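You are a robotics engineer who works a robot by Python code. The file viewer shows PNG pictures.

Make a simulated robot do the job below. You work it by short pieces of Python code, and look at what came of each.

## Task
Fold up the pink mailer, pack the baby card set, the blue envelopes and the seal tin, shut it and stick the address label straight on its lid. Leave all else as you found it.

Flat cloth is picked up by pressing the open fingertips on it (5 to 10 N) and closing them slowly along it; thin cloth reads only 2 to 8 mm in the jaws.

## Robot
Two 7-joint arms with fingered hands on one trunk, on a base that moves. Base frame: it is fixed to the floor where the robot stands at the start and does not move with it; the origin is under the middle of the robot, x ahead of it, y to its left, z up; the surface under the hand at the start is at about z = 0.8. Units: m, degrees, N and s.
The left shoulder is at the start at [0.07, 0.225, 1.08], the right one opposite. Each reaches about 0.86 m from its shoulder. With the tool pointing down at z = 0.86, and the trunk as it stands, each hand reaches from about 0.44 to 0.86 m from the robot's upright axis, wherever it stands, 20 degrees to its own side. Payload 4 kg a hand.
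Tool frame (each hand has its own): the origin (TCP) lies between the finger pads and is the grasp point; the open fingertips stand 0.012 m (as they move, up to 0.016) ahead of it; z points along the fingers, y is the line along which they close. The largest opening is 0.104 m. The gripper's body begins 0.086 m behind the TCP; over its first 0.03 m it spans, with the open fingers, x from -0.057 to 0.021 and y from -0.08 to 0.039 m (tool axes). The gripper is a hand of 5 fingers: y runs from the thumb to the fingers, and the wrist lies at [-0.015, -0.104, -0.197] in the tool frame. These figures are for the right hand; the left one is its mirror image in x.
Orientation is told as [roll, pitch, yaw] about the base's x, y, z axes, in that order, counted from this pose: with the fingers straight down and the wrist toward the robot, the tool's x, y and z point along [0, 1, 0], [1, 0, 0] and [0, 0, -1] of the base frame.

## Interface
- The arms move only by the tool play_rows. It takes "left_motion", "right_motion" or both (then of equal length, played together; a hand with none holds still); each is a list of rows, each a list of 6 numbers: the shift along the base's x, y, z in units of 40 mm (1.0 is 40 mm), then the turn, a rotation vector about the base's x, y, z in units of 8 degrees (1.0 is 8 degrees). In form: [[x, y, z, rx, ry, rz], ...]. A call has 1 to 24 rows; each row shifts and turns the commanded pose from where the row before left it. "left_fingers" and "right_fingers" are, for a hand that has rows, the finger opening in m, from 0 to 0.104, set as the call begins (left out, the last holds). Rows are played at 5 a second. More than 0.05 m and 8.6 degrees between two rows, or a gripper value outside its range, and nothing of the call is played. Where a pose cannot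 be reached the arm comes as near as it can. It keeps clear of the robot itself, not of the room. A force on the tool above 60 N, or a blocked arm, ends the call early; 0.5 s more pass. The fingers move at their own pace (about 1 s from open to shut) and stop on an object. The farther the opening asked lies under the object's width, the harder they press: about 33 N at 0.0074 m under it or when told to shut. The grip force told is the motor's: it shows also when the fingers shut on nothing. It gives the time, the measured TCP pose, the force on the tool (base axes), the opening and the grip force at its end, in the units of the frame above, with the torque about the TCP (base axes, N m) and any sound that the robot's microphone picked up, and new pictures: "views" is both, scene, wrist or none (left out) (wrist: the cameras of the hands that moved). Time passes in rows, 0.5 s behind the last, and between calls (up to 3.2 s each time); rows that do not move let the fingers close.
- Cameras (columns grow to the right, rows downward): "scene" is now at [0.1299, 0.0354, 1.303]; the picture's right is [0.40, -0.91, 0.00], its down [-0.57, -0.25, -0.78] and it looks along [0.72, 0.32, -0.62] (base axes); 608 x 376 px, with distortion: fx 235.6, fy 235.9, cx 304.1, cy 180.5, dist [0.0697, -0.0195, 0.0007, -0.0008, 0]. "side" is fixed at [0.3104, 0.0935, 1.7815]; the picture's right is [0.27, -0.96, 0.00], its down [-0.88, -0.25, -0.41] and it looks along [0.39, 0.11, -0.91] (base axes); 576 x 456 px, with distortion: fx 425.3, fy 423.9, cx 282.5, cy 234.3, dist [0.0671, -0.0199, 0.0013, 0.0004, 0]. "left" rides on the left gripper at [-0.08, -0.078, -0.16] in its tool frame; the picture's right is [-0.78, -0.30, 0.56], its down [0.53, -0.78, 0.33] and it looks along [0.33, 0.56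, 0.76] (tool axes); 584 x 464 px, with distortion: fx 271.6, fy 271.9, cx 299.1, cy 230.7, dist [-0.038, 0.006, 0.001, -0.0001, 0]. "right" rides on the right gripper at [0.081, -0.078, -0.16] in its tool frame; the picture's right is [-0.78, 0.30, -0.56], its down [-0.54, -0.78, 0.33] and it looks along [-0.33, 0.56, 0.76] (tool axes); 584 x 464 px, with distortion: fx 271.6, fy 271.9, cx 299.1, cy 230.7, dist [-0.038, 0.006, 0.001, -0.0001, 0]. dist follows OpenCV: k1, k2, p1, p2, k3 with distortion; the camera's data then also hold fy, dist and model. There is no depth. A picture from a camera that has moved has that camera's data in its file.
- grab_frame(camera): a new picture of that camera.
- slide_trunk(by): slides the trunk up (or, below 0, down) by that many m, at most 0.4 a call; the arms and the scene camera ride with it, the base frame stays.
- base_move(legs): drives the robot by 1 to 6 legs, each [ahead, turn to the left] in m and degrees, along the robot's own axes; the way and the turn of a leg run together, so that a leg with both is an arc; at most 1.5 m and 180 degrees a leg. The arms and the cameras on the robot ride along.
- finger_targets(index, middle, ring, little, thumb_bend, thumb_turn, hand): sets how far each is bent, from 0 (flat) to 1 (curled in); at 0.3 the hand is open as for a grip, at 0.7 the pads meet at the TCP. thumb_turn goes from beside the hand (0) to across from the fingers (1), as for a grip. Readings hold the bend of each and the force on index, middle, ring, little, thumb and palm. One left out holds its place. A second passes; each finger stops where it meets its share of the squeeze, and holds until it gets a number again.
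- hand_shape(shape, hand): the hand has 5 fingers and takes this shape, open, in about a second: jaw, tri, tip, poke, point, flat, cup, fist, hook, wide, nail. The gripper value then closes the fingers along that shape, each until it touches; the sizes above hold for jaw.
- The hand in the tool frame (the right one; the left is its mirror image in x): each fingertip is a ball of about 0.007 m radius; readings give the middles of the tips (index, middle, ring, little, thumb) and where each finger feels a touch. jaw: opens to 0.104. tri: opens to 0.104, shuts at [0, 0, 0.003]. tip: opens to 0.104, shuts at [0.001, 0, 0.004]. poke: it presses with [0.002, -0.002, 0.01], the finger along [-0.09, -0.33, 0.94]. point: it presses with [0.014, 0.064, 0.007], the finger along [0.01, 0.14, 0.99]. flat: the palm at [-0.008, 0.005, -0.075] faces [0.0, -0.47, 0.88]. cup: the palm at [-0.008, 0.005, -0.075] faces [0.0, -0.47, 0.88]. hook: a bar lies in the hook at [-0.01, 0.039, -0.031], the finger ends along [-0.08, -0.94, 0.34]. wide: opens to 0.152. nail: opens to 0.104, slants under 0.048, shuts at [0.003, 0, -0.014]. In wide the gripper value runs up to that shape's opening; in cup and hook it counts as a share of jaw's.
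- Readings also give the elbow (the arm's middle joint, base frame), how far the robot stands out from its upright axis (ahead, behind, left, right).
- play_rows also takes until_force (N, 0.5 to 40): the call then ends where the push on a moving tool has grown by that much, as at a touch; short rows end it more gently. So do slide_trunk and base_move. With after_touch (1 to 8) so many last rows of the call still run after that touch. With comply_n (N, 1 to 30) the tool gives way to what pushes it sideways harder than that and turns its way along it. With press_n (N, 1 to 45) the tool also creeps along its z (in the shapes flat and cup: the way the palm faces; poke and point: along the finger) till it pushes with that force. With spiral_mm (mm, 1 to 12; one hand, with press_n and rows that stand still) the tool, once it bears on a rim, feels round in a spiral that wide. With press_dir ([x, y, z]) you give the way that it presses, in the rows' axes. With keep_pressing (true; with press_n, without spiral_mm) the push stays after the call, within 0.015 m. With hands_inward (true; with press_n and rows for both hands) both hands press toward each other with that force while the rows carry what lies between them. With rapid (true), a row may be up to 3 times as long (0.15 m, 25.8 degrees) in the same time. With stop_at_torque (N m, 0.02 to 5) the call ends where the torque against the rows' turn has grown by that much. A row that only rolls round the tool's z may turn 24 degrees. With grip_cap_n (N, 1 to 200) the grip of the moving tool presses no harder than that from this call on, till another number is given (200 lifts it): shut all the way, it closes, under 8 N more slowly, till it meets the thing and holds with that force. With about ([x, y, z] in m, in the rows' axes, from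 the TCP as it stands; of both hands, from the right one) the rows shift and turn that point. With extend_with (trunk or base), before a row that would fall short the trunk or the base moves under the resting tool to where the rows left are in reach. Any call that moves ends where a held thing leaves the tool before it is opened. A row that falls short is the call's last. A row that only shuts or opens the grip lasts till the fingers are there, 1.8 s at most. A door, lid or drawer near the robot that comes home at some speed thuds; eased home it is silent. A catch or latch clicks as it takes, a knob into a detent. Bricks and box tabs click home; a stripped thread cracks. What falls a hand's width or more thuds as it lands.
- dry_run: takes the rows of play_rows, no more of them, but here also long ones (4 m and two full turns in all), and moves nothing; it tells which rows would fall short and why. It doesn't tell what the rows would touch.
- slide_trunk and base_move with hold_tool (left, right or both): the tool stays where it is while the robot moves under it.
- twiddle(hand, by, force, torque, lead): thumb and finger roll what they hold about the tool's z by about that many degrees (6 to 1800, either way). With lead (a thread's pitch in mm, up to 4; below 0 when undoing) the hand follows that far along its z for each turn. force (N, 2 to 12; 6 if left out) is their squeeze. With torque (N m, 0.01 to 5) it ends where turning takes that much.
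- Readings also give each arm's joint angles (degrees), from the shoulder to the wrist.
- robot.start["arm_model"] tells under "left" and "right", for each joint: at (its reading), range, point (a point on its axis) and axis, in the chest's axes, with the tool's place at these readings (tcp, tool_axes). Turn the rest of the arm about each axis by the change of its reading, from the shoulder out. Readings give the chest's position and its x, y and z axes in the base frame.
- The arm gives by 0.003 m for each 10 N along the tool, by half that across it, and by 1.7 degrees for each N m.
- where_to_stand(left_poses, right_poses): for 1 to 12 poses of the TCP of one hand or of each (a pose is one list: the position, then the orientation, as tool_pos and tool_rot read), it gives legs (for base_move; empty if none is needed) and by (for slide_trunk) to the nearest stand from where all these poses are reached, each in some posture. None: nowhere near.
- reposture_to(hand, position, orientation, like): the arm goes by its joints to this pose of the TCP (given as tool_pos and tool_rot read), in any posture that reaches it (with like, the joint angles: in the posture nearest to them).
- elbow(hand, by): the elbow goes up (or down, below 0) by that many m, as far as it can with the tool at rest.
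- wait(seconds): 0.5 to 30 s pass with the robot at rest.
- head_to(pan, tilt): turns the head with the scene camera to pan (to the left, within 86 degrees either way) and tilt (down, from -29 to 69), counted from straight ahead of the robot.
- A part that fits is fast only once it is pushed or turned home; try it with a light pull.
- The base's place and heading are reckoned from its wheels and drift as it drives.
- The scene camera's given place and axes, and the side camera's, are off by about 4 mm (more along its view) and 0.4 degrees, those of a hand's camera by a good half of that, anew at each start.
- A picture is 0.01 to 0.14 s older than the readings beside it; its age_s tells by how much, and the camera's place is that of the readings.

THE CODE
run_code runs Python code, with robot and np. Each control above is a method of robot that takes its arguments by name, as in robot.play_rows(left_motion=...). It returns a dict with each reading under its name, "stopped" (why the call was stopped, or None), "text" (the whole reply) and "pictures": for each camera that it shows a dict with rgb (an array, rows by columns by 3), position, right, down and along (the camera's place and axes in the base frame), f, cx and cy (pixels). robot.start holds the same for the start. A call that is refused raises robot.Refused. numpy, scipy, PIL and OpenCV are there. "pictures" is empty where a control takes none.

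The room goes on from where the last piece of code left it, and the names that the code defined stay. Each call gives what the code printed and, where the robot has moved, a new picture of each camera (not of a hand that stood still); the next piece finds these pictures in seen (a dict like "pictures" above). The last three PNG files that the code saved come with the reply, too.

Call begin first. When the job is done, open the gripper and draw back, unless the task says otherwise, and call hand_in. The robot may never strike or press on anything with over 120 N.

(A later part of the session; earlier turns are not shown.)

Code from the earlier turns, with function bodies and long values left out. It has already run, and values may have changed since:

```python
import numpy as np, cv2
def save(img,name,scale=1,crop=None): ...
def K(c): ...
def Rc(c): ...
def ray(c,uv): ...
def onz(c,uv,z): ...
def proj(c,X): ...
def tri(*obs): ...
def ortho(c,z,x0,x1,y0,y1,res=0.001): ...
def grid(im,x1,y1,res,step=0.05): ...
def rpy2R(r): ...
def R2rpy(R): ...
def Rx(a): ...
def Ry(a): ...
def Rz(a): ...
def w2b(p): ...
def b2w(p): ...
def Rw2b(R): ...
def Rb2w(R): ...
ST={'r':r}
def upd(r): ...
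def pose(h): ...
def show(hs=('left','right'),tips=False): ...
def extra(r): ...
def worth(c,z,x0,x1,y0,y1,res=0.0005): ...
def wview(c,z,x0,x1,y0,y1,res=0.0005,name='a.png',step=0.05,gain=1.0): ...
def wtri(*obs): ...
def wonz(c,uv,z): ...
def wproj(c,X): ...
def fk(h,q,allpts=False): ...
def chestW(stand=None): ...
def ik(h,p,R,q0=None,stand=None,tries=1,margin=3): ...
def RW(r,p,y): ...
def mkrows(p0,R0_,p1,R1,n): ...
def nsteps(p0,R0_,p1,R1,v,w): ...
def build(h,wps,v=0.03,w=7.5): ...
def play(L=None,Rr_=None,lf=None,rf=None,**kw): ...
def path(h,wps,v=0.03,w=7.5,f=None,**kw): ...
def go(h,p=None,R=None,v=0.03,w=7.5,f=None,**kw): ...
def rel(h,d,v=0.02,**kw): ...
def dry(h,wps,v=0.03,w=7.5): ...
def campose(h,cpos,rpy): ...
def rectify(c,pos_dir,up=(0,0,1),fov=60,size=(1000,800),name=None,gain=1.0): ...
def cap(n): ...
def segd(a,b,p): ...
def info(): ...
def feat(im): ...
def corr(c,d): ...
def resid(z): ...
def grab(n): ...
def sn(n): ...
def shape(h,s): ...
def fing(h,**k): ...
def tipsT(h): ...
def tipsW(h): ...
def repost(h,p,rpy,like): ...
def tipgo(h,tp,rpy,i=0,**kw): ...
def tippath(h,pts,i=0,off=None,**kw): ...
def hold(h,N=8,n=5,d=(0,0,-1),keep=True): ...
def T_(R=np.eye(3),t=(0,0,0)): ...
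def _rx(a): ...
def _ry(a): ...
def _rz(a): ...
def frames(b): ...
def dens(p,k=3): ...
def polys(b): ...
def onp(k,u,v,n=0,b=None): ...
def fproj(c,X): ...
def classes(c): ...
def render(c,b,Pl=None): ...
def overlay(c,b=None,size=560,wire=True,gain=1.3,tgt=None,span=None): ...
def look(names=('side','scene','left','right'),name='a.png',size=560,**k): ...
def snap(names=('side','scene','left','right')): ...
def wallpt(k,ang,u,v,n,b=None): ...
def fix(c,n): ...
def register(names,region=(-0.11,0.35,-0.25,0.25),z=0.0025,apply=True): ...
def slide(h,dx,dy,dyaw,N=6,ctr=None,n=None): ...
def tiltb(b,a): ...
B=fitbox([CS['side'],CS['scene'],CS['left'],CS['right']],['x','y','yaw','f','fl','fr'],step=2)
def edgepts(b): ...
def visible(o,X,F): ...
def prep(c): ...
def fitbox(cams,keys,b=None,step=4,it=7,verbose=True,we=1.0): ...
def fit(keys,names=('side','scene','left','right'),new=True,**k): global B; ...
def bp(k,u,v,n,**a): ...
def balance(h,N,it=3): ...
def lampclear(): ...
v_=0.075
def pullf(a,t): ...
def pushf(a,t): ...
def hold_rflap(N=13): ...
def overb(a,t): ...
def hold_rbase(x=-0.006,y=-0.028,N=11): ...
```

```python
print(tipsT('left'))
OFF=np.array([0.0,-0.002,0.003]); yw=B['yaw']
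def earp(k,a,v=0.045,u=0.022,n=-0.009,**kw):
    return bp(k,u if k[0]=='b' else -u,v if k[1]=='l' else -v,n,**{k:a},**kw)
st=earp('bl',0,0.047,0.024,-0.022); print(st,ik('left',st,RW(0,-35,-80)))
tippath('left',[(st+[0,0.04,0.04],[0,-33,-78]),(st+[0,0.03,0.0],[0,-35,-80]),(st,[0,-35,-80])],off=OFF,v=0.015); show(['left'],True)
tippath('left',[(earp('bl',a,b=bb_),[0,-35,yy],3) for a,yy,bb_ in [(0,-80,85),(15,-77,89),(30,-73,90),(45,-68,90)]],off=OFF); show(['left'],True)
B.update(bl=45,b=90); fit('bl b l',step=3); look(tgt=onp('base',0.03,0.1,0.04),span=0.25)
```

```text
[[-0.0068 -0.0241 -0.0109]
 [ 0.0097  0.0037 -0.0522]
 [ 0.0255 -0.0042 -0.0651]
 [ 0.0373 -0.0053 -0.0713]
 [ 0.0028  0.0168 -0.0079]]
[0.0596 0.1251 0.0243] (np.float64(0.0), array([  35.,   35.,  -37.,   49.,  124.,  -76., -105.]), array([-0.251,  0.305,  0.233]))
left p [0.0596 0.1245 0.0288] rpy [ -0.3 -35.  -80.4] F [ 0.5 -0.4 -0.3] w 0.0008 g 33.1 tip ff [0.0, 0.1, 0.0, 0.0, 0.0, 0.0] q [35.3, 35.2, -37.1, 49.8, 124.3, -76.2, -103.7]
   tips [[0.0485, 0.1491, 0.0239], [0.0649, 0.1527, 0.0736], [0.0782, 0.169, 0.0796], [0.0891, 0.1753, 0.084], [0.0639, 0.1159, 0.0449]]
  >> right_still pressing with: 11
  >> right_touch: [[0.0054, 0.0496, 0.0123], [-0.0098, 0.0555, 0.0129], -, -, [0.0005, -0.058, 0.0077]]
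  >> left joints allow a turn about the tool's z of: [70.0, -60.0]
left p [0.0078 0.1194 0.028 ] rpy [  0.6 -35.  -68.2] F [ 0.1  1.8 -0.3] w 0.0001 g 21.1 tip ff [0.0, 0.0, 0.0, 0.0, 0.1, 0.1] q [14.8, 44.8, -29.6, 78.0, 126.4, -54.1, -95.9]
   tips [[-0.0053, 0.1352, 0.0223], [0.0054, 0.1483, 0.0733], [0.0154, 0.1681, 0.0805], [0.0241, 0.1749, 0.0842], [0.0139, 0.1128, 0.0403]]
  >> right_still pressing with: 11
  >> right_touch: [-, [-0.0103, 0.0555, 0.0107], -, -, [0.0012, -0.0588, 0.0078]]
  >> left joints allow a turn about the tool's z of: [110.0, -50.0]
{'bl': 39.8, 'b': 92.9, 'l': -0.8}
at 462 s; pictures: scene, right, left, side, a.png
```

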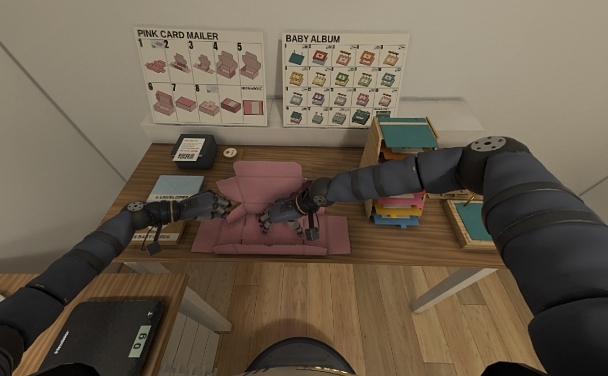

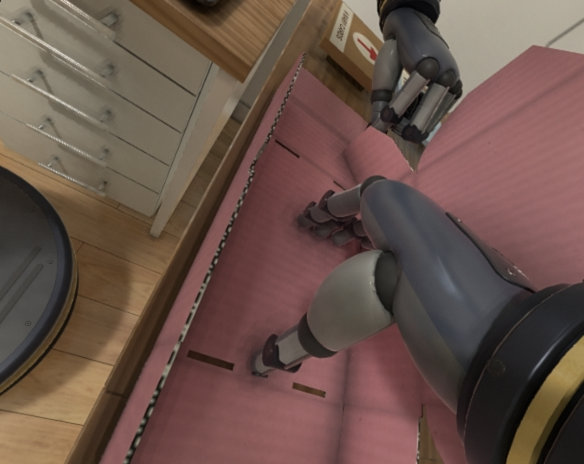

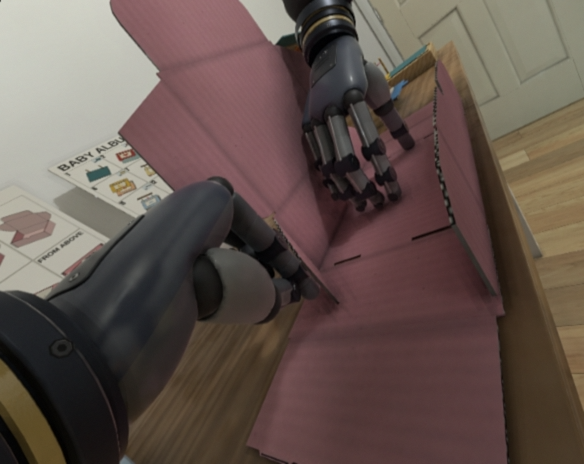

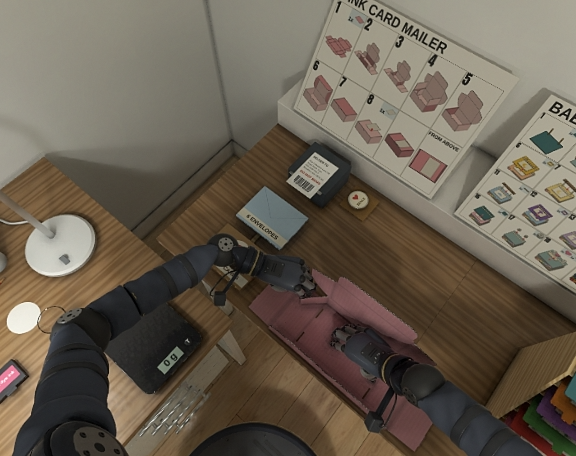

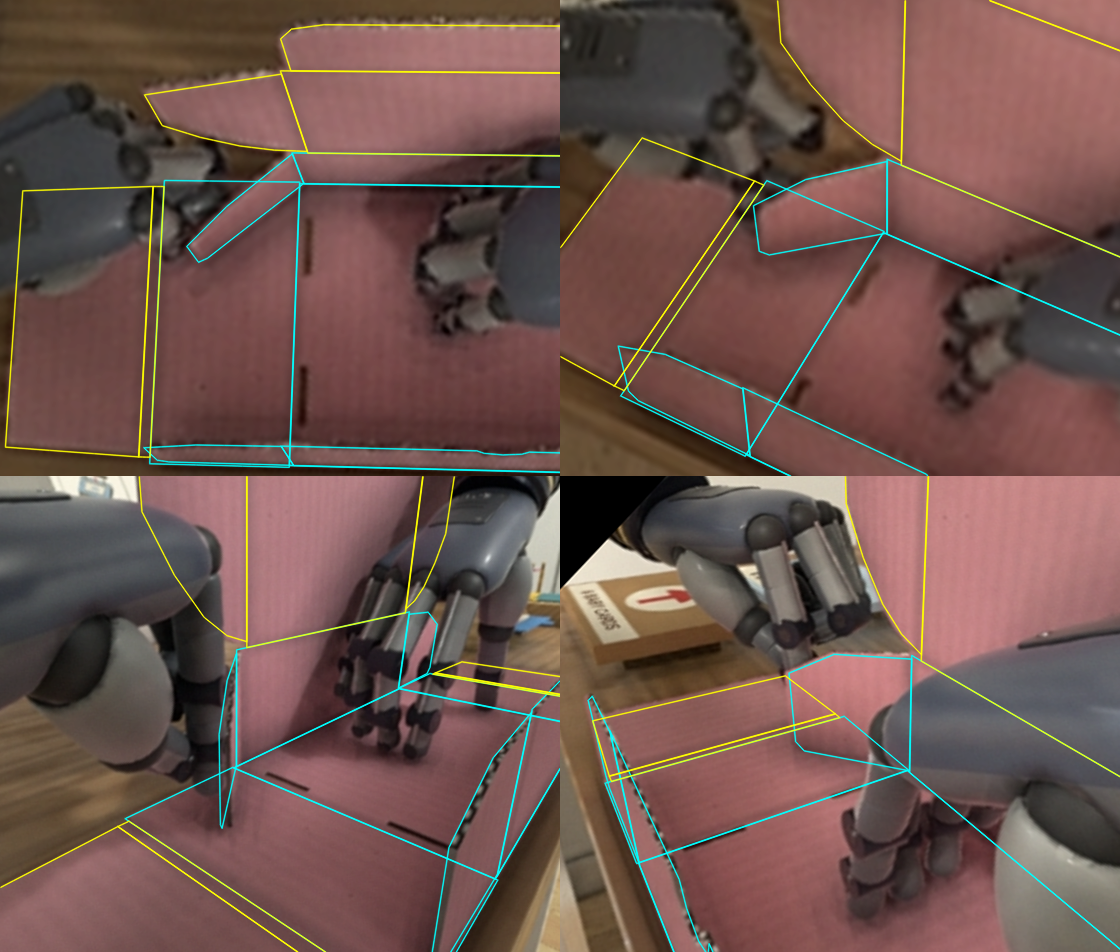

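```python
rel('left',[0.01,0.025,0.005],v=0.01); play(L=[[0.]*6]*6,lf=0.02); play(L=[[0.]*6]*6,lf=0.004); print(tipsT('left'),ST['r']['left_grip_force'])
tippath('left',[(earp('bl',a,b=90),[0,-35,yy],3) for a,yy in [(30,-70),(45,-66),(60,-61),(75,-57),(90,-53),(102,-51),(113,-50)]]); show(['left'],True)
upd(robot.wait(seconds=5))
B.update(bl=110,b=90); fit('bl b l',step=3); look(tgt=onp('base',0.03,0.1,0.04),span=0.25,name='b.png',names=['side','right'])
tippath('left',[(earp('bl',a,b=90),[0,-35,yy],3) for a,yy in [(95,-52),(78,-55),(60,-60)]]); rel('left',[-0.01,0.03,0.01])
B.update(bl=86); fit('bl b l',step=3); look(tgt=onp('base',0.03,0.1,0.04),span=0.25)
```

```text
[[-0.0006  0.009   0.0037]
 [ 0.0088 -0.004  -0.0471]
 [ 0.0249 -0.007  -0.0555]
 [ 0.0363 -0.0079 -0.0622]
 [ 0.0009 -0.0106  0.0037]] 0.1
left p [-0.0134  0.0734  0.0225] rpy [ -0.3 -34.9 -49.7] F [0.6 0.5 0.5] w 0.0023 g 0.1 tip ff [0.4, 0.1, 0.0, 0.0, 0.0, 0.0] q [2.7, 47.4, -32.6, 97.4, 121.9, -21.4, -86.1]
   tips [[-0.0074, 0.0655, 0.0236], [-0.0261, 0.1023, 0.0588], [-0.0185, 0.1183, 0.0639], [-0.0127, 0.1291, 0.0688], [-0.017, 0.079, 0.0134]]
  >> left_touch: [[-0.0035, 0.0166, 0.0059], -, -, -, -]
  >> right_still pressing with: 11
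  >> right_touch: [-, [-0.0108, 0.0555, 0.0117], -, -, [0.0015, -0.0579, 0.0093]]
  >> left joints allow a turn about the tool's z of: [260.0, -70.0]
{'bl': 115.1, 'b': 90.0, 'l': -1.0}
{'bl': 86.1, 'b': 89.9, 'l': -1.0}
at 480 s; pictures: scene, left, side, b.png, a.png
```

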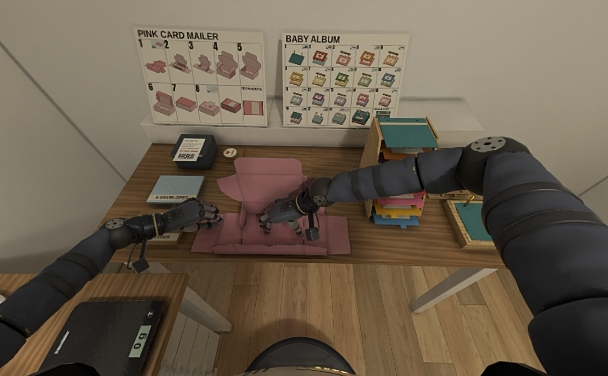

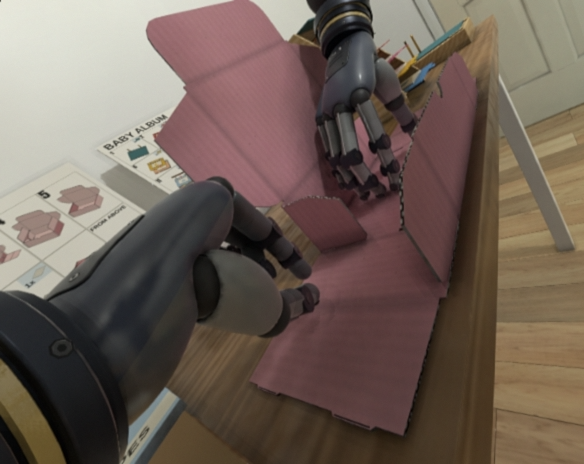

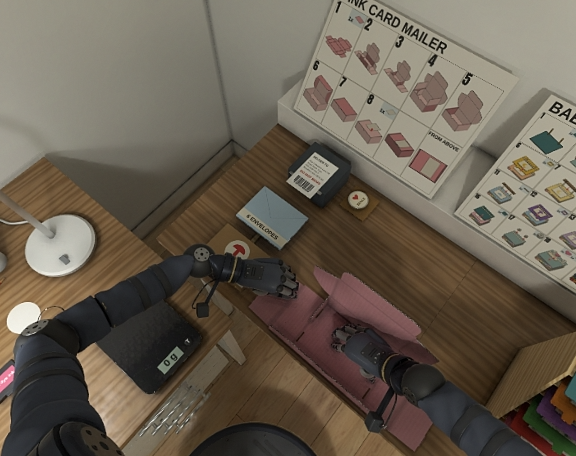

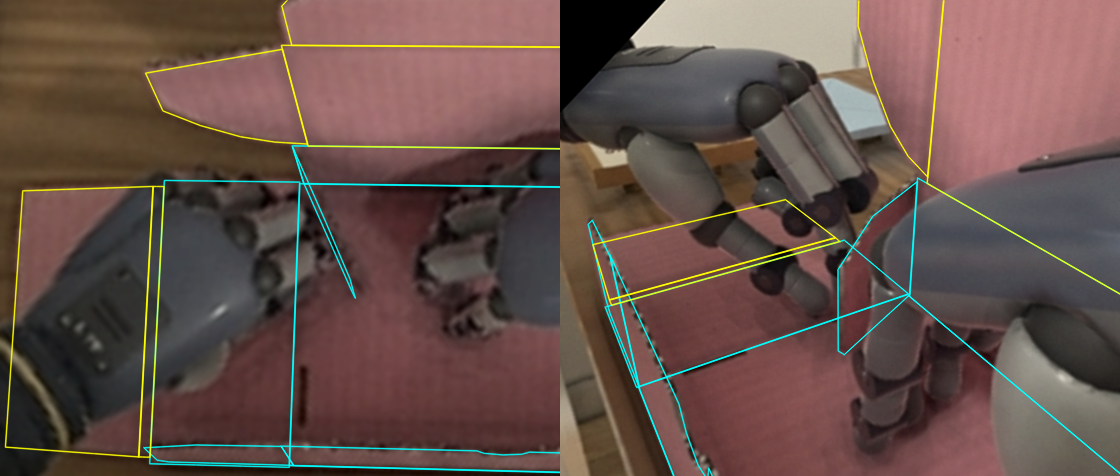

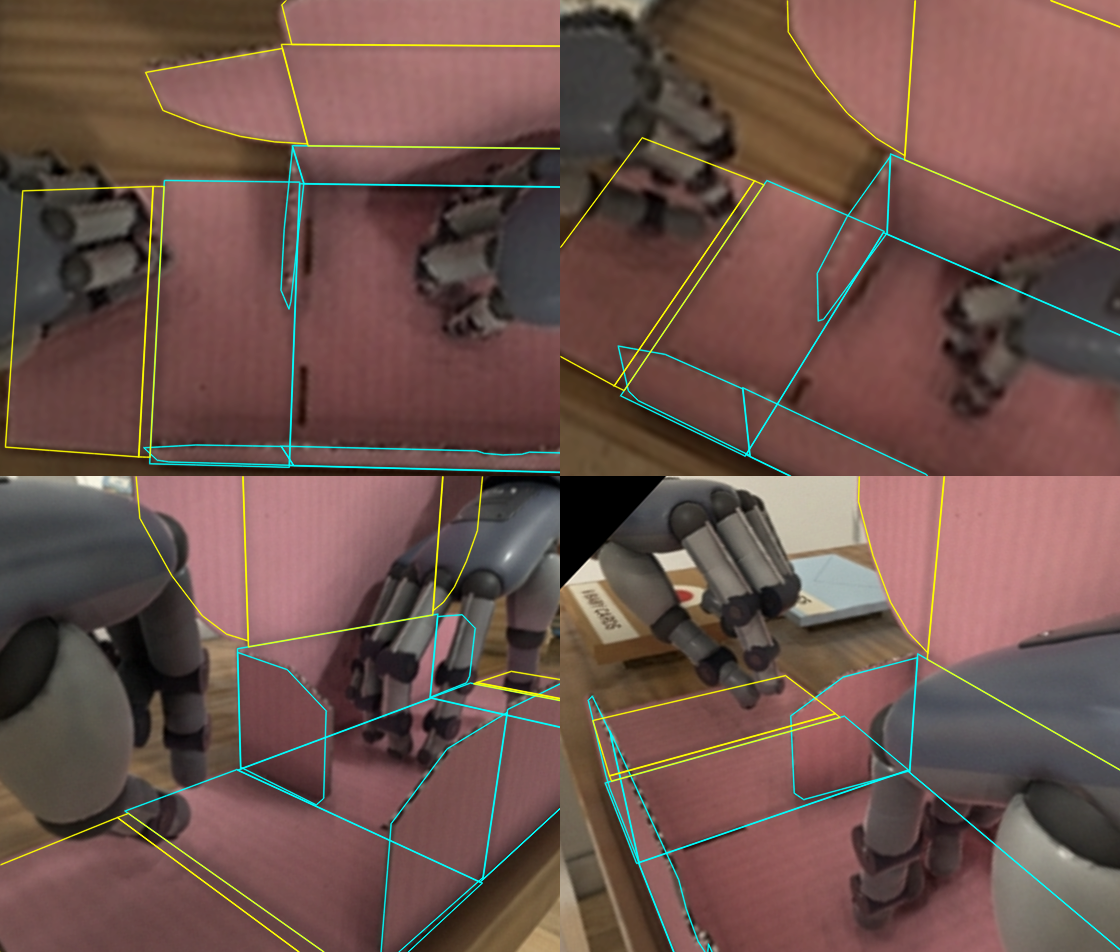

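```python
B['bl']=87
rel('left',[0,0.02,0.07]); st=earp('fl',0,0.045,0.024,-0.025)
tippath('left',[(st+[0.03,0.04,0.085],[0,-10,-40]),(st+[-0.01,0,0.07],[0,-15,-22]),(st,[0,-27,-22])],v=0.02); show(['left'],True); info()
tippath('left',[(earp('fl',a,u=0.024),[0,pt,yy],3) for a,yy,pt in [(0,-22,-27),(15,-25,-27),(30,-30,-26),(45,-37,-25),(60,-45,-24)]]); show(['left'],True)
B.update(fl=60); fit('fl f',step=3); look(tgt=onp('base',-0.03,0.1,0.04),span=0.25,name='b.png',names=['side','right'])
```

```text
left p [-0.1312  0.1266  0.0281] rpy [ -0.3 -26.9 -21.9] F [ 0.7 -0.1 -0.6] w 0.0039 g 0.1 tip ff [0.0, 0.0, 0.0, 0.1, 0.0, 0.0] q [-29.9, 59.1, -25.4, 124.9, -45.2, -22.2, 85.1]
   tips [[-0.122, 0.122, 0.0292], [-0.1503, 0.1445, 0.068], [-0.1508, 0.1616, 0.0743], [-0.1501, 0.1736, 0.0798], [-0.138, 0.1303, 0.02]]
  >> right_still pressing with: 11
  >> right_touch: [-, [-0.0106, 0.0551, 0.0113], -, -, [0.0015, -0.0606, 0.0076]]
  >> left joints allow a turn about the tool's z of: [270.0, -130.0]
chest [-0.491  -0.0997  0.4506] head 0.5 elbows [-0.496  0.401  0.288] [-0.103 -0.403  0.378]
lamp clearance 0.108
left p [-0.0693  0.118   0.0263] rpy [  0.4 -24.  -45.2] F [-0.8 -0.  -0.3] w 0.0033 g 0.1 tip ff [0.5, 0.1, 0.0, 0.0, 0.0, 0.0] q [14.8, 69.4, -59.7, 111.2, -25.2, 0.1, 75.6]
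   tips [[-0.0572, 0.1064, 0.0271], [-0.078, 0.1394, 0.0676], [-0.0724, 0.1558, 0.0743], [-0.0669, 0.1664, 0.0801], [-0.0744, 0.1244, 0.0186]]
  >> left_touch: [[-0.0038, 0.0236, 0.0072], -, -, -, -]
  >> right_still pressing with: 11
  >> right_touch: [-, [-0.0084, 0.056, 0.0106], -, -, [0.0001, -0.0589, 0.0079]]
  >> left joints allow a turn about the tool's z of: [260.0, -150.0]
{'fl': 70.9, 'f': 94.1}
at 489 s; pictures: scene, left, side, b.png
```

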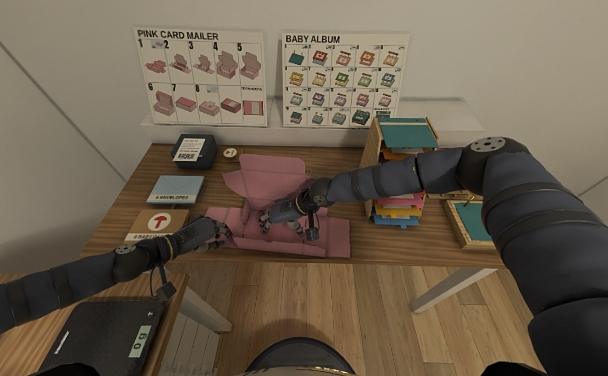

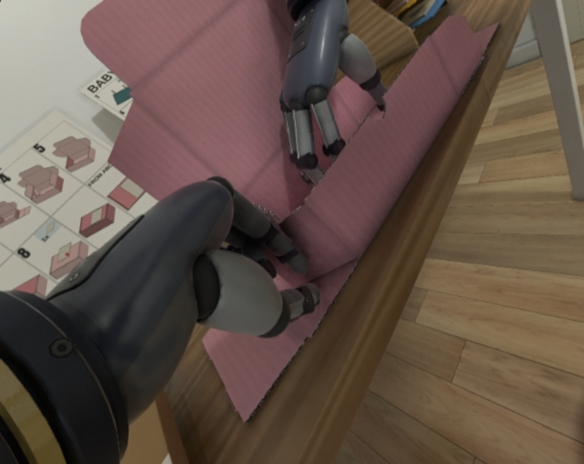

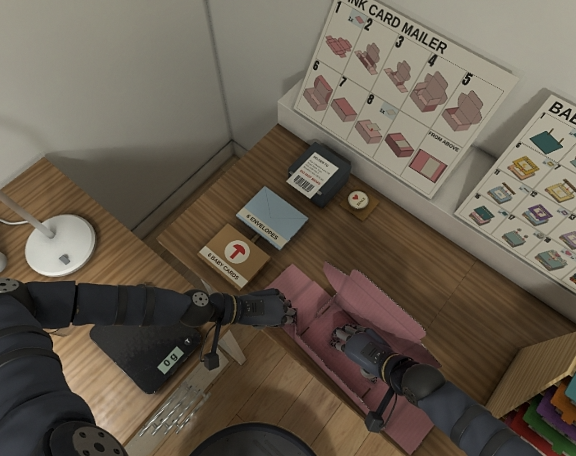

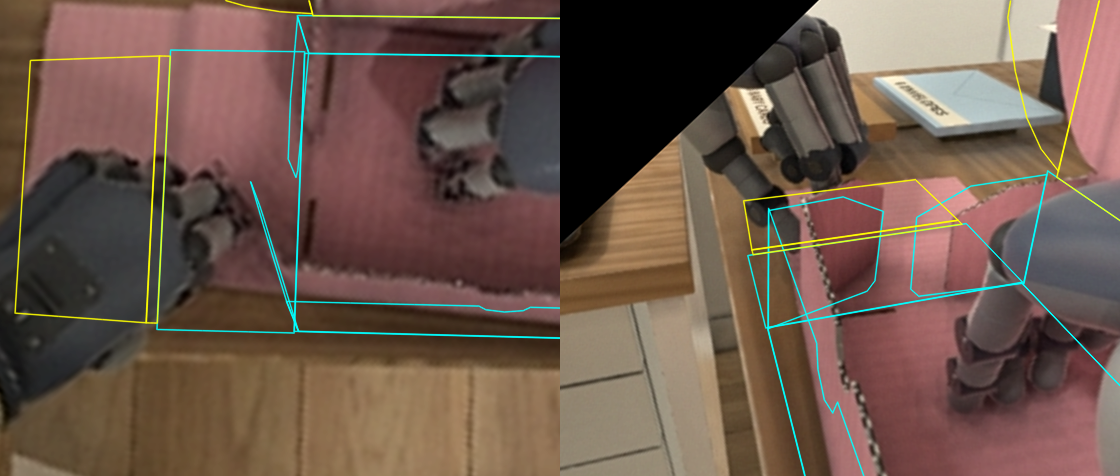

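```python
B.update(x=-0.02,yaw=-4,fl=45,f=92); fit('x y yaw',new=False,step=6); fit('x y yaw fl f bl b l',new=False,step=2); look(tgt=onp('base',-0.0,0.05,0.04),span=0.36); show(tips=True); info()
```

```text
{'x': -0.0244, 'y': -0.0187, 'yaw': -5.5}
{'x': -0.0241, 'y': -0.0183, 'yaw': -5.5, 'fl': 49.9, 'f': 91.6, 'bl': 85.3, 'b': 89.9, 'l': -0.7}
left p [-0.0693  0.118   0.0263] rpy [  0.4 -24.  -45.2] F [-0.8 -0.  -0.3] w 0.0033 g 0.1 tip ff [0.5, 0.1, 0.0, 0.0, 0.0, 0.0] q [14.8, 69.4, -59.7, 111.2, -25.2, 0.1, 75.6]
   tips [[-0.0572, 0.1064, 0.0271], [-0.078, 0.1394, 0.0676], [-0.0724, 0.1558, 0.0743], [-0.0669, 0.1664, 0.0801], [-0.0744, 0.1244, 0.0186]]
right p [-0.0351 -0.0444  0.0112] rpy [ 0.  -1.7 84.3] F [ 0.6 -0.6 10.3] w 0.0938 g 1.0 wide ff [0.1, 3.8, 0.0, 0.0, 5.7, 0.0] q [78.6, 17.1, -119.8, 87.4, 92.8, -19.0, -18.9]
   tips [[-0.0351, 0.0095, 0.0091], [-0.0181, 0.0086, 0.0105], [-0.0014, 0.0077, 0.0125], [0.0133, 0.0048, 0.0311], [-0.0397, -0.1006, 0.0078]]
  >> left_touch: [[-0.0038, 0.0236, 0.0072], -, -, -, -]
  >> right_still pressing with: 11
  >> right_touch: [-, [-0.0084, 0.056, 0.0106], -, -, [0.0001, -0.0589, 0.0079]]
  >> left joints allow a turn about the tool's z of: [260.0, -150.0]
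chest [-0.4908 -0.0997  0.4505] head 0.5 elbows [-0.383  0.429  0.326] [-0.107 -0.404  0.378]
lamp clearance 0.174
at 489 s; pictures: a.png
```

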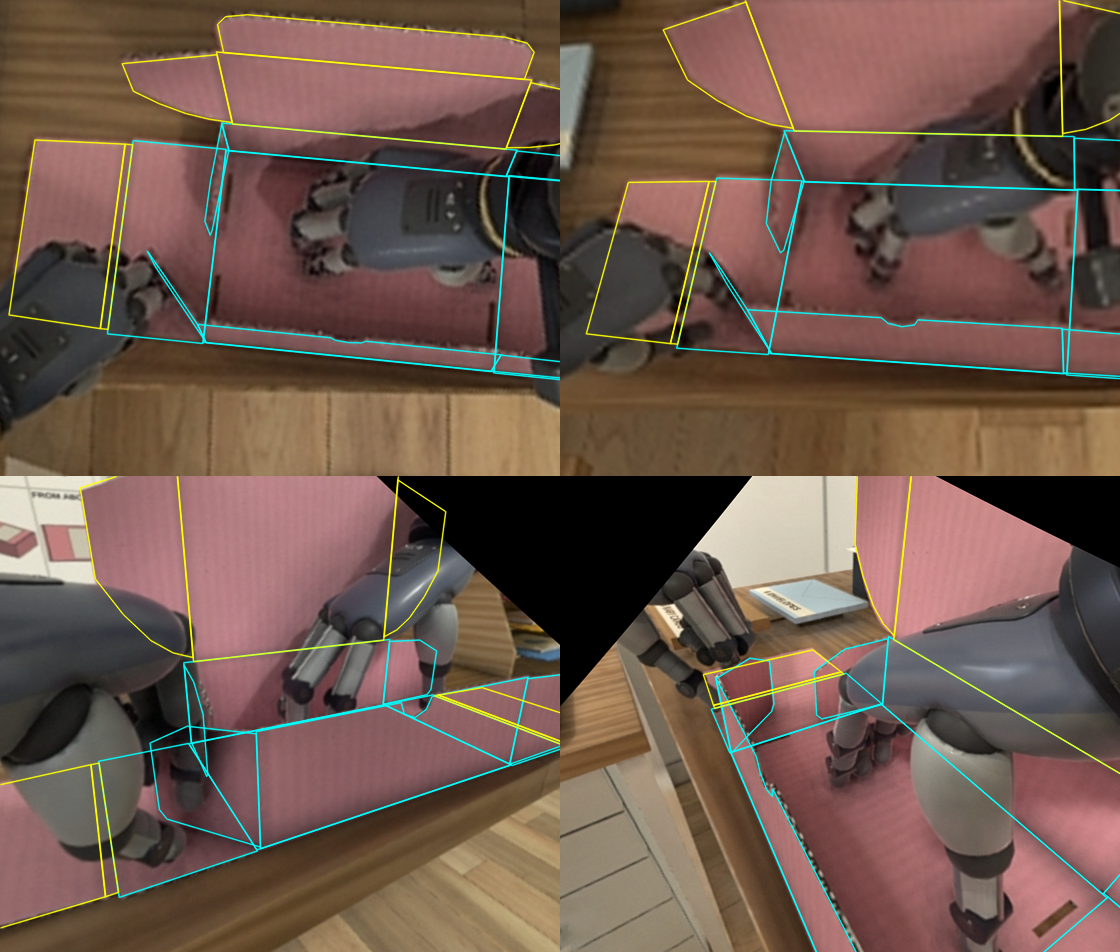

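```python
B['f']=90.5
tippath('left',[(earp('fl',a,u=0.024),[0,pt,yy],3) for a,yy,pt in [(60,-47,-22),(75,-51,-20),(90,-55,-19),(102,-58,-18),(113,-60,-18)]]); show(['left'],True)
upd(robot.wait(seconds=5))
B.update(fl=113); fit('x y yaw fl f',step=2); look(tgt=onp('base',-0.03,0.1,0.04),span=0.25,name='b.png',names=['side','right'])
tippath('left',[(earp('fl',a,u=0.024),[0,-18,yy],3) for a,yy in [(95,-58),(78,-57),(62,-56)]]); rel('left',[0.0,0.03,0.02])
B.update(fl=86); fit('x y yaw fl f bl',step=2); look(tgt=onp('base',0.0,0.1,0.04),span=0.25); show(); info()
```

```text
left p [-0.0452  0.0834  0.027 ] rpy [ -0.1 -18.  -60. ] F [ 0.7 -0.3 -0.1] w 0.0034 g 0.0 tip ff [0.6, 0.0, 0.0, 0.1, 0.1, 0.0] q [62.6, 63.0, -107.0, 104.5, -26.8, 6.9, 85.4]
   tips [[-0.0412, 0.0739, 0.0262], [-0.0466, 0.1043, 0.0706], [-0.0354, 0.1165, 0.0776], [-0.027, 0.1248, 0.0837], [-0.0489, 0.0916, 0.0202]]
  >> left_touch: [[-0.0053, 0.0226, -0.0261], -, -, -, -]
  >> right_still pressing with: 11
  >> right_touch: [-, [-0.0091, 0.0558, 0.011], -, -, [0.0001, -0.0587, 0.0076]]
  >> left joints allow a turn about the tool's z of: [260.0, -180.0]
{'x': -0.024, 'y': -0.0189, 'yaw': -5.8, 'fl': 123.5, 'f': 88.0}
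{'x': -0.0237, 'y': -0.0181, 'yaw': -5.8, 'fl': 82.8, 'f': 88.3, 'bl': 87.0}
left p [-0.0471  0.1456  0.0503] rpy [  0.  -18.  -55.9] F [-0.1  0.3 -0.4] w 0.0052 g 0.0 tip ff [0.0, 0.0, 0.1, 0.0, 0.1, 0.0] q [61.0, 72.6, -102.6, 105.5, -25.2, 12.4, 84.1]
right p [-0.0352 -0.0443  0.0112] rpy [ 0.  -1.7 84.3] F [ 0.3 -1.1 10.5] w 0.0943 g 0.4 wide ff [0.1, 4.0, 0.0, 0.1, 7.0, 0.0] q [78.5, 17.1, -119.8, 87.4, 92.7, -18.9, -18.9]
  >> right_still pressing with: 11
  >> right_touch: [-, [-0.0086, 0.0564, 0.0116], -, -, [0.0001, -0.0589, 0.0084]]
  >> left joints allow a turn about the tool's z of: [260.0, -180.0]
chest [-0.491  -0.0998  0.4505] head 0.5 elbows [-0.324  0.437  0.391] [-0.107 -0.404  0.378]
lamp clearance 0.207
at 500 s; pictures: scene, left, side, b.png, a.png
```

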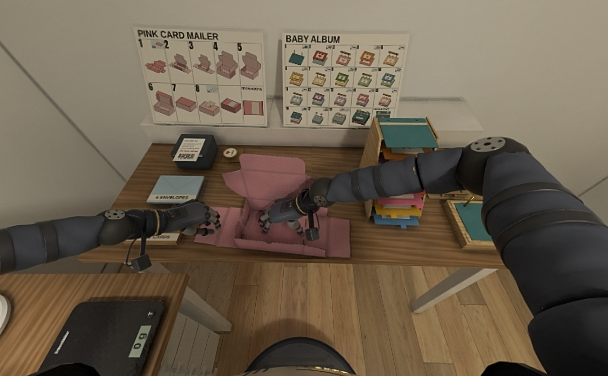

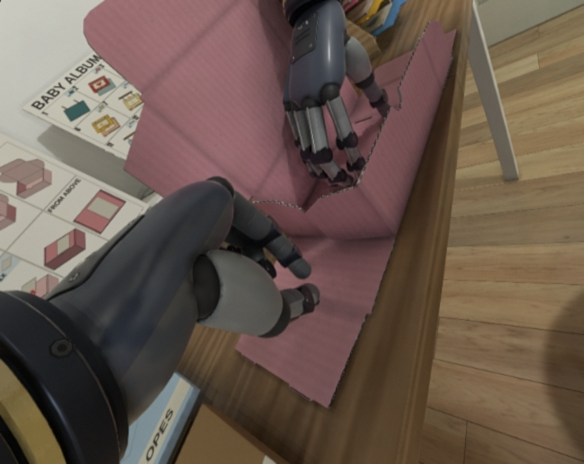

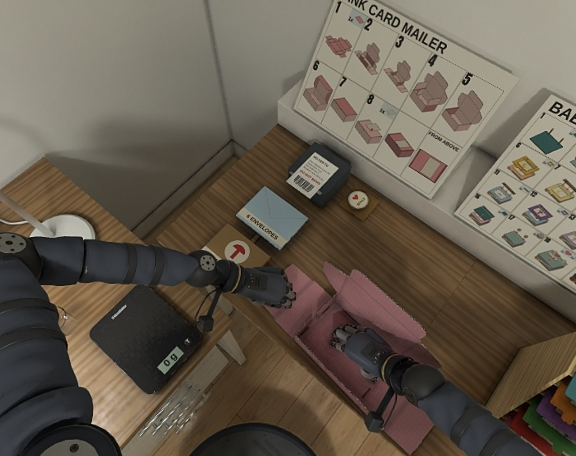

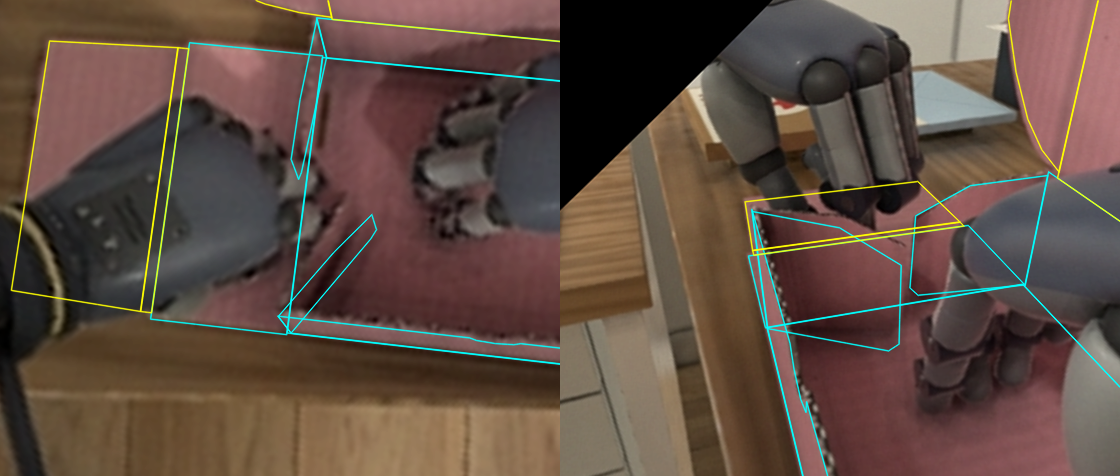

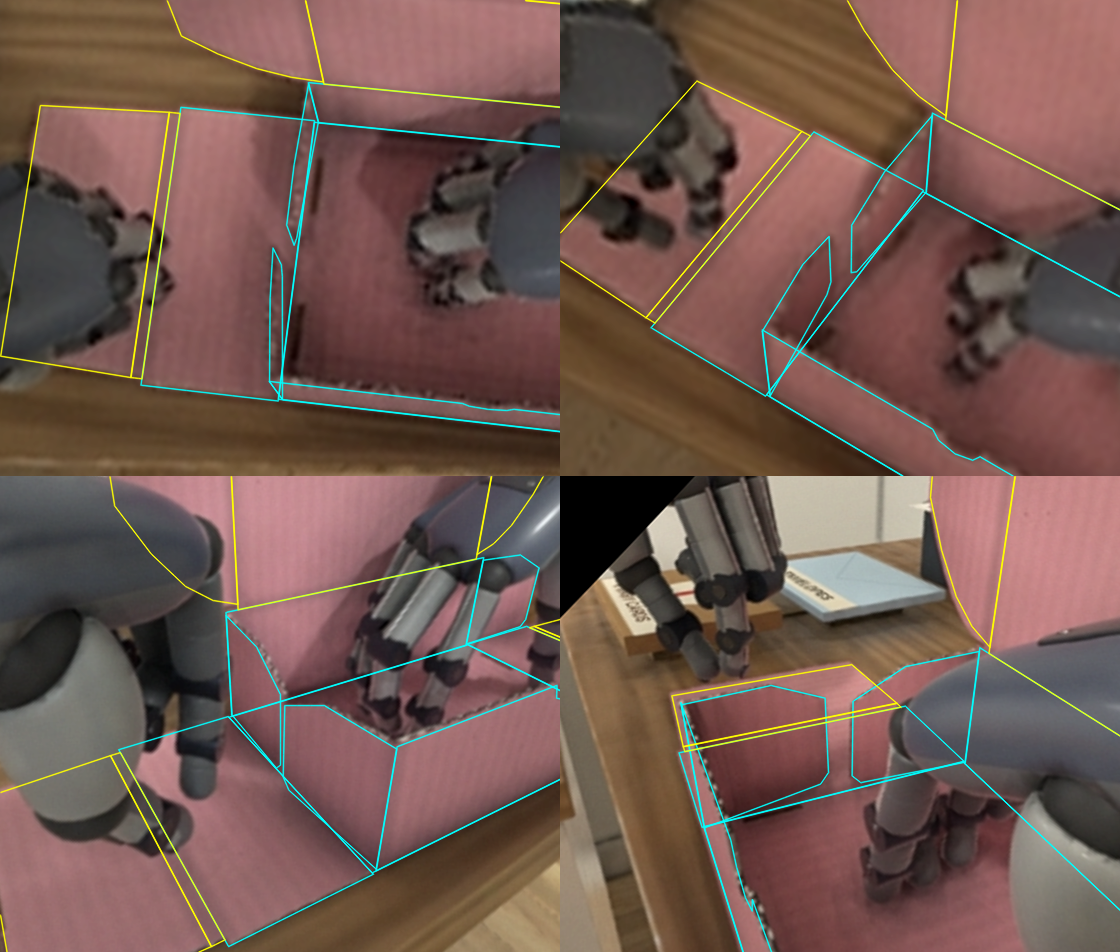

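```python
rel('left',[0,0.02,0.07]); 
rel('right',[0,0,0.007],v=0.004); p,R=pose('right')
tg=np.array([-0.052,-0.018,0])+Rz(5)@np.array([-0.051,-0.028,0]); 
go('right',[-0.07,p[1],p[2]],[0,-1.6,88],v=0.006); go('right',[tg[0],tg[1],p[2]],[0,-1.6,93],v=0.005); show(['right'],True)
rel('right',[0.03,0,0.002],v=0.008)
B.update(x=-0.052,y=-0.018,yaw=5); fit('x y yaw',step=5); fit('x y yaw f fl bl b l',new=False,step=1.5); look()
```

```text
right p [-0.0999 -0.0501  0.0129] rpy [ 0.  -1.3 92.9] F [ 1.3 -1.3  1.8] w 0.0899 g 0.0 wide ff [0.3, 0.0, 0.0, 0.1, 1.7, 0.0] q [80.1, 18.6, -123.5, 98.3, 81.8, -18.0, -12.2]
   tips [[-0.1081, 0.0045, 0.01], [-0.0917, 0.0053, 0.0099], [-0.0744, 0.0065, 0.0139], [-0.0595, 0.006, 0.0324], [-0.0974, -0.103, 0.0102]]
  >> right_touch: [-, -, -, -, [0.0017, -0.0567, 0.009]]
  >> right joints allow a turn about the tool's z of: [0.0, 0.0]
{'x': -0.0503, 'y': -0.0138, 'yaw': -0.7}
{'x': -0.0503, 'y': -0.0138, 'yaw': -0.7, 'f': 85.9, 'fl': 82.3, 'bl': 86.8, 'b': 90.3, 'l': -1.6}
at 507 s; pictures: scene, right, left, side, a.png
```

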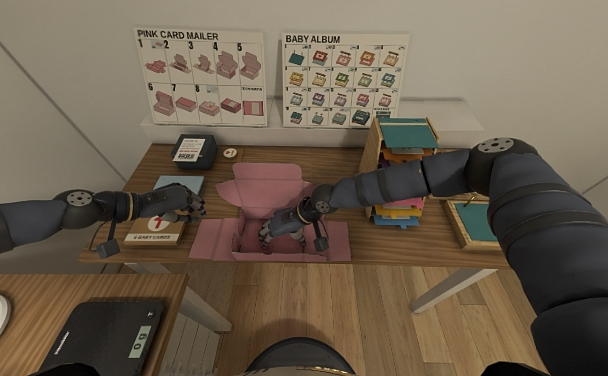

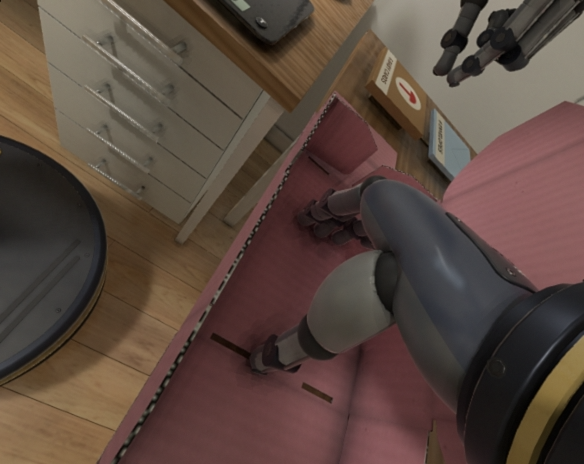

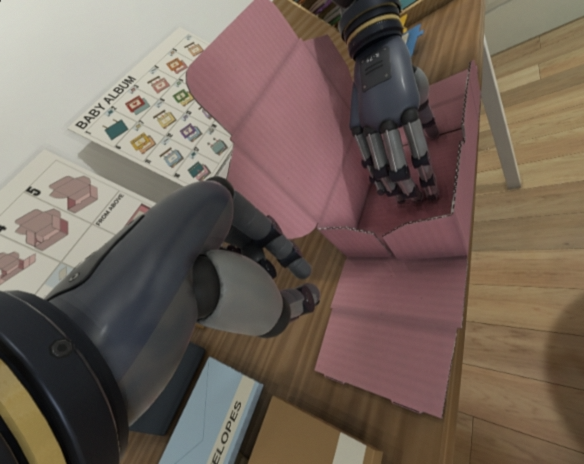

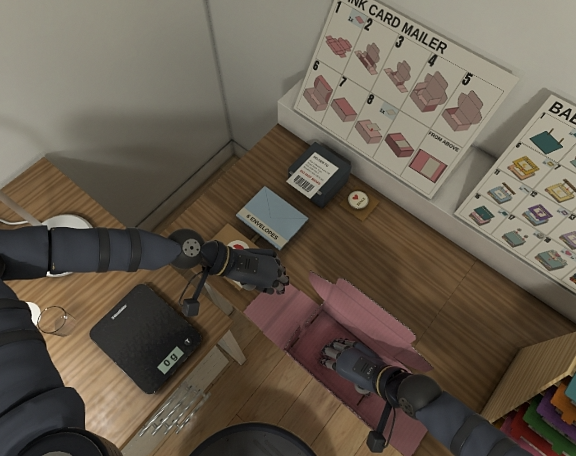

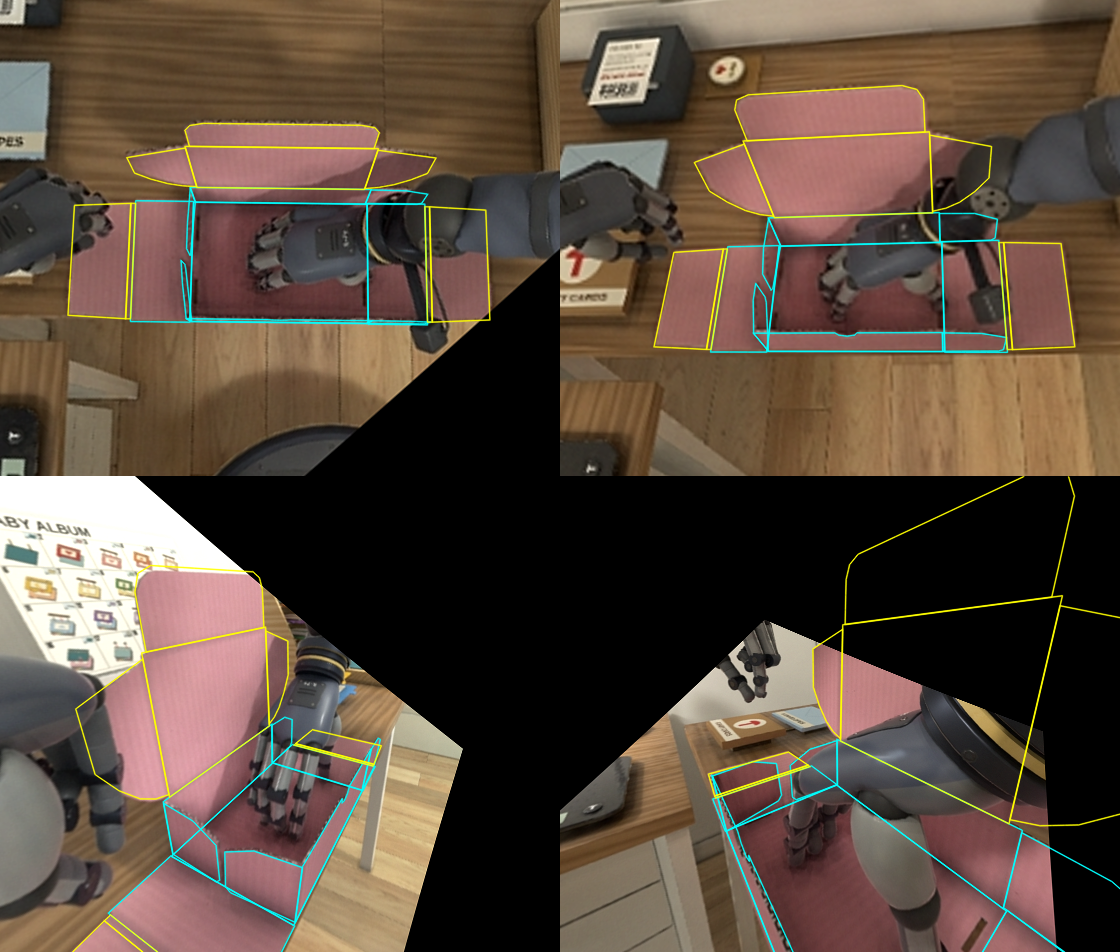

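```python
rel('right',[0,0,0.007],v=0.004); p,R=pose('right')
go('right',[-0.085,-0.035,p[2]],[0,-1.6,97],v=0.006); go('right',[-0.112,-0.037,p[2]],[0,-1.6,97],v=0.004); show(['right'],True)
rel('right',[0.03,0,0.0],v=0.008)
B.update(x=-0.06,y=-0.016,yaw=5); fit('x y yaw',step=5); fit('x y yaw f fl bl b l',new=False,step=1.5); look(['side','left']); print(onp('il',-0.061,0.04))
```

```text
right p [-0.1118 -0.0349  0.0229] rpy [ 0.1 -2.  97. ] F [ 0.4 -0.5  0.4] w 0.0931 g 0.0 wide ff [0.0, 0.0, 0.0, 0.0, 0.0, 0.0] q [81.8, 16.2, -124.2, 98.9, 87.8, -17.6, -18.1]
   tips [[-0.1238, 0.0189, 0.0207], [-0.1075, 0.0209, 0.0206], [-0.0904, 0.0233, 0.0245], [-0.0754, 0.0236, 0.043], [-0.1043, -0.089, 0.018]]
  >> right joints allow a turn about the tool's z of: [0.0, 0.0]
{'x': -0.0644, 'y': -0.0122, 'yaw': 2.1}
{'x': -0.0643, 'y': -0.0121, 'yaw': 2.2, 'f': 85.2, 'fl': 82.6, 'bl': 90.1, 'b': 89.9, 'l': -1.3}
[-0.133   0.1907  0.0027]
at 512 s; pictures: scene, right, side, a.png
```

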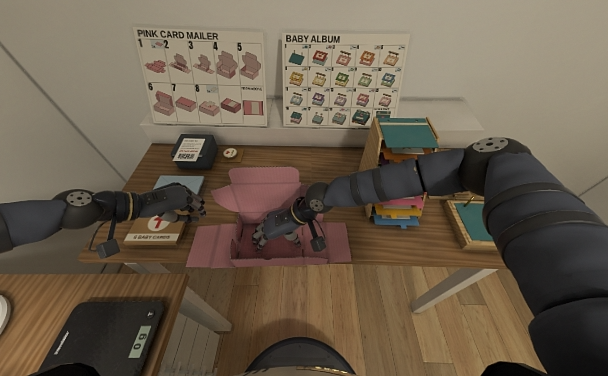

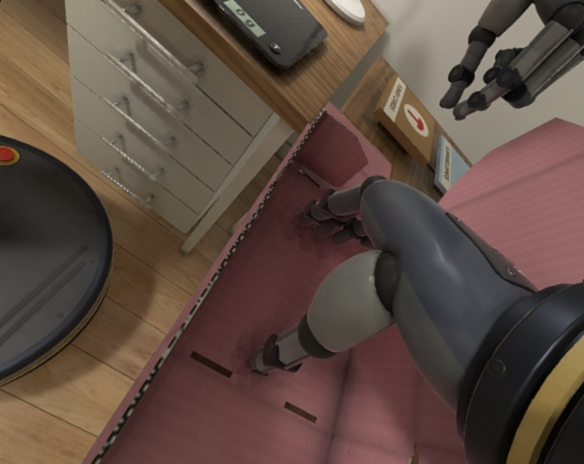

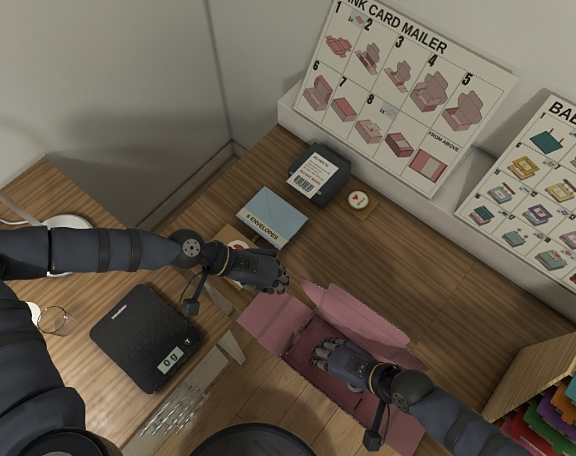

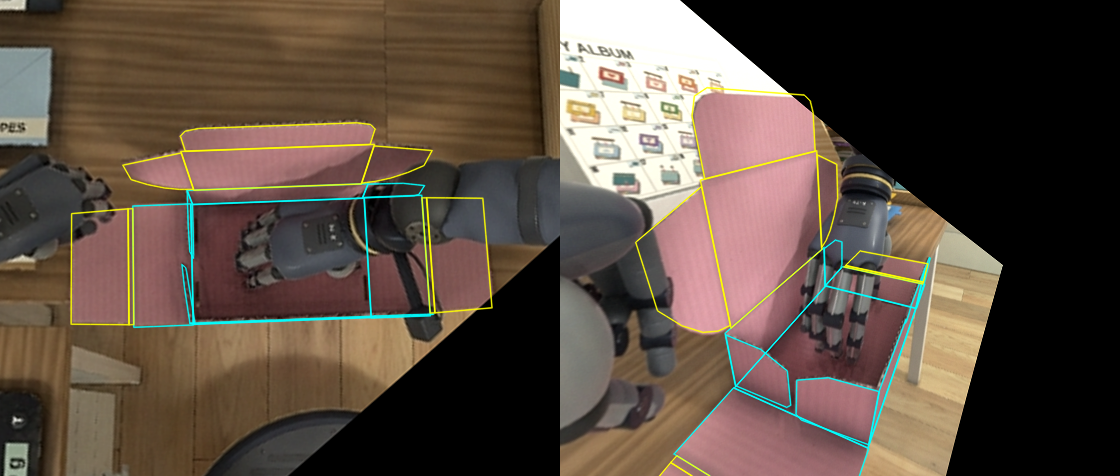

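```python
p=onp('base',-0.008,-0.04,0); yw=B['yaw']
go('right',[p[0],p[1],0.022],[0,-1.6,85+yw],v=0.008,f=0.07); rel('right',[0,0,-0.02],v=0.002,until_force=3); hold('right',14); balance('right',14); print(tipsW('right'))
s=grab('side'); wview(s,0.001,-0.35,0.25,0.0,0.55,0.0008,'a.png',gain=1.3)
for yy in (0,10,20):
    R=RW(0,-15,yy); print('index',yy,ik('left',np.array([-0.15,0.13,-0.013])-R@np.array([-0.012,0.095,-0.022]),R,q0=[10,45,-70,125,-40,-60,85]))
for yy in (-15,0):
  for pt in (-45,-55):
    R=RW(0,pt,yy); print('thumb',yy,pt,ik('left',np.array([-0.145,0.135,-0.02])-R@np.array([0,-0.06,0.002]),R,q0=[10,45,-70,125,-40,-60,85]))
```

```text
bal [5.6, 0.8, 0.0, 0.0, 8.7, 0.0] [-0.2  0.1 87. ]
[[-0.0742 -0.013   0.0105]
 [-0.0573 -0.0121  0.0118]
 [-0.0398 -0.0099  0.0154]
 [-0.0265 -0.0095  0.0284]
 [-0.0717 -0.089   0.0116]]
index 0 (np.float64(0.0), array([ -7.,  62., -75., 121., -52., -63., 109.]), array([-0.441,  0.408,  0.28 ]))
index 10 (np.float64(0.0), array([ -9.,  55., -72., 122., -49., -74., 107.]), array([-0.452,  0.384,  0.247]))
index 20 (np.float64(0.0), array([-11.,  47., -69., 121., -48., -83., 106.]), array([-0.464,  0.353,  0.214]))
thumb -15 -45 (np.float64(0.0), array([  7.,  64., -77., 113., -83., -56., 129.]), array([-0.401,  0.413,  0.289]))
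thumb -15 -55 (np.float64(0.0), array([  4.,  61., -76., 107., -96., -65., 137.]), array([-0.41 ,  0.404,  0.274]))
thumb 0 -45 (np.float64(0.0), array([  0.,  57., -70., 115., -74., -68., 118.]), array([-0.418,  0.392,  0.256]))
thumb 0 -55 (np.float64(0.0), array([ -1.,  54., -72., 109., -87., -75., 125.]), array([-0.424,  0.383,  0.243]))
at 518 s; pictures: scene, right, side, a.png
```

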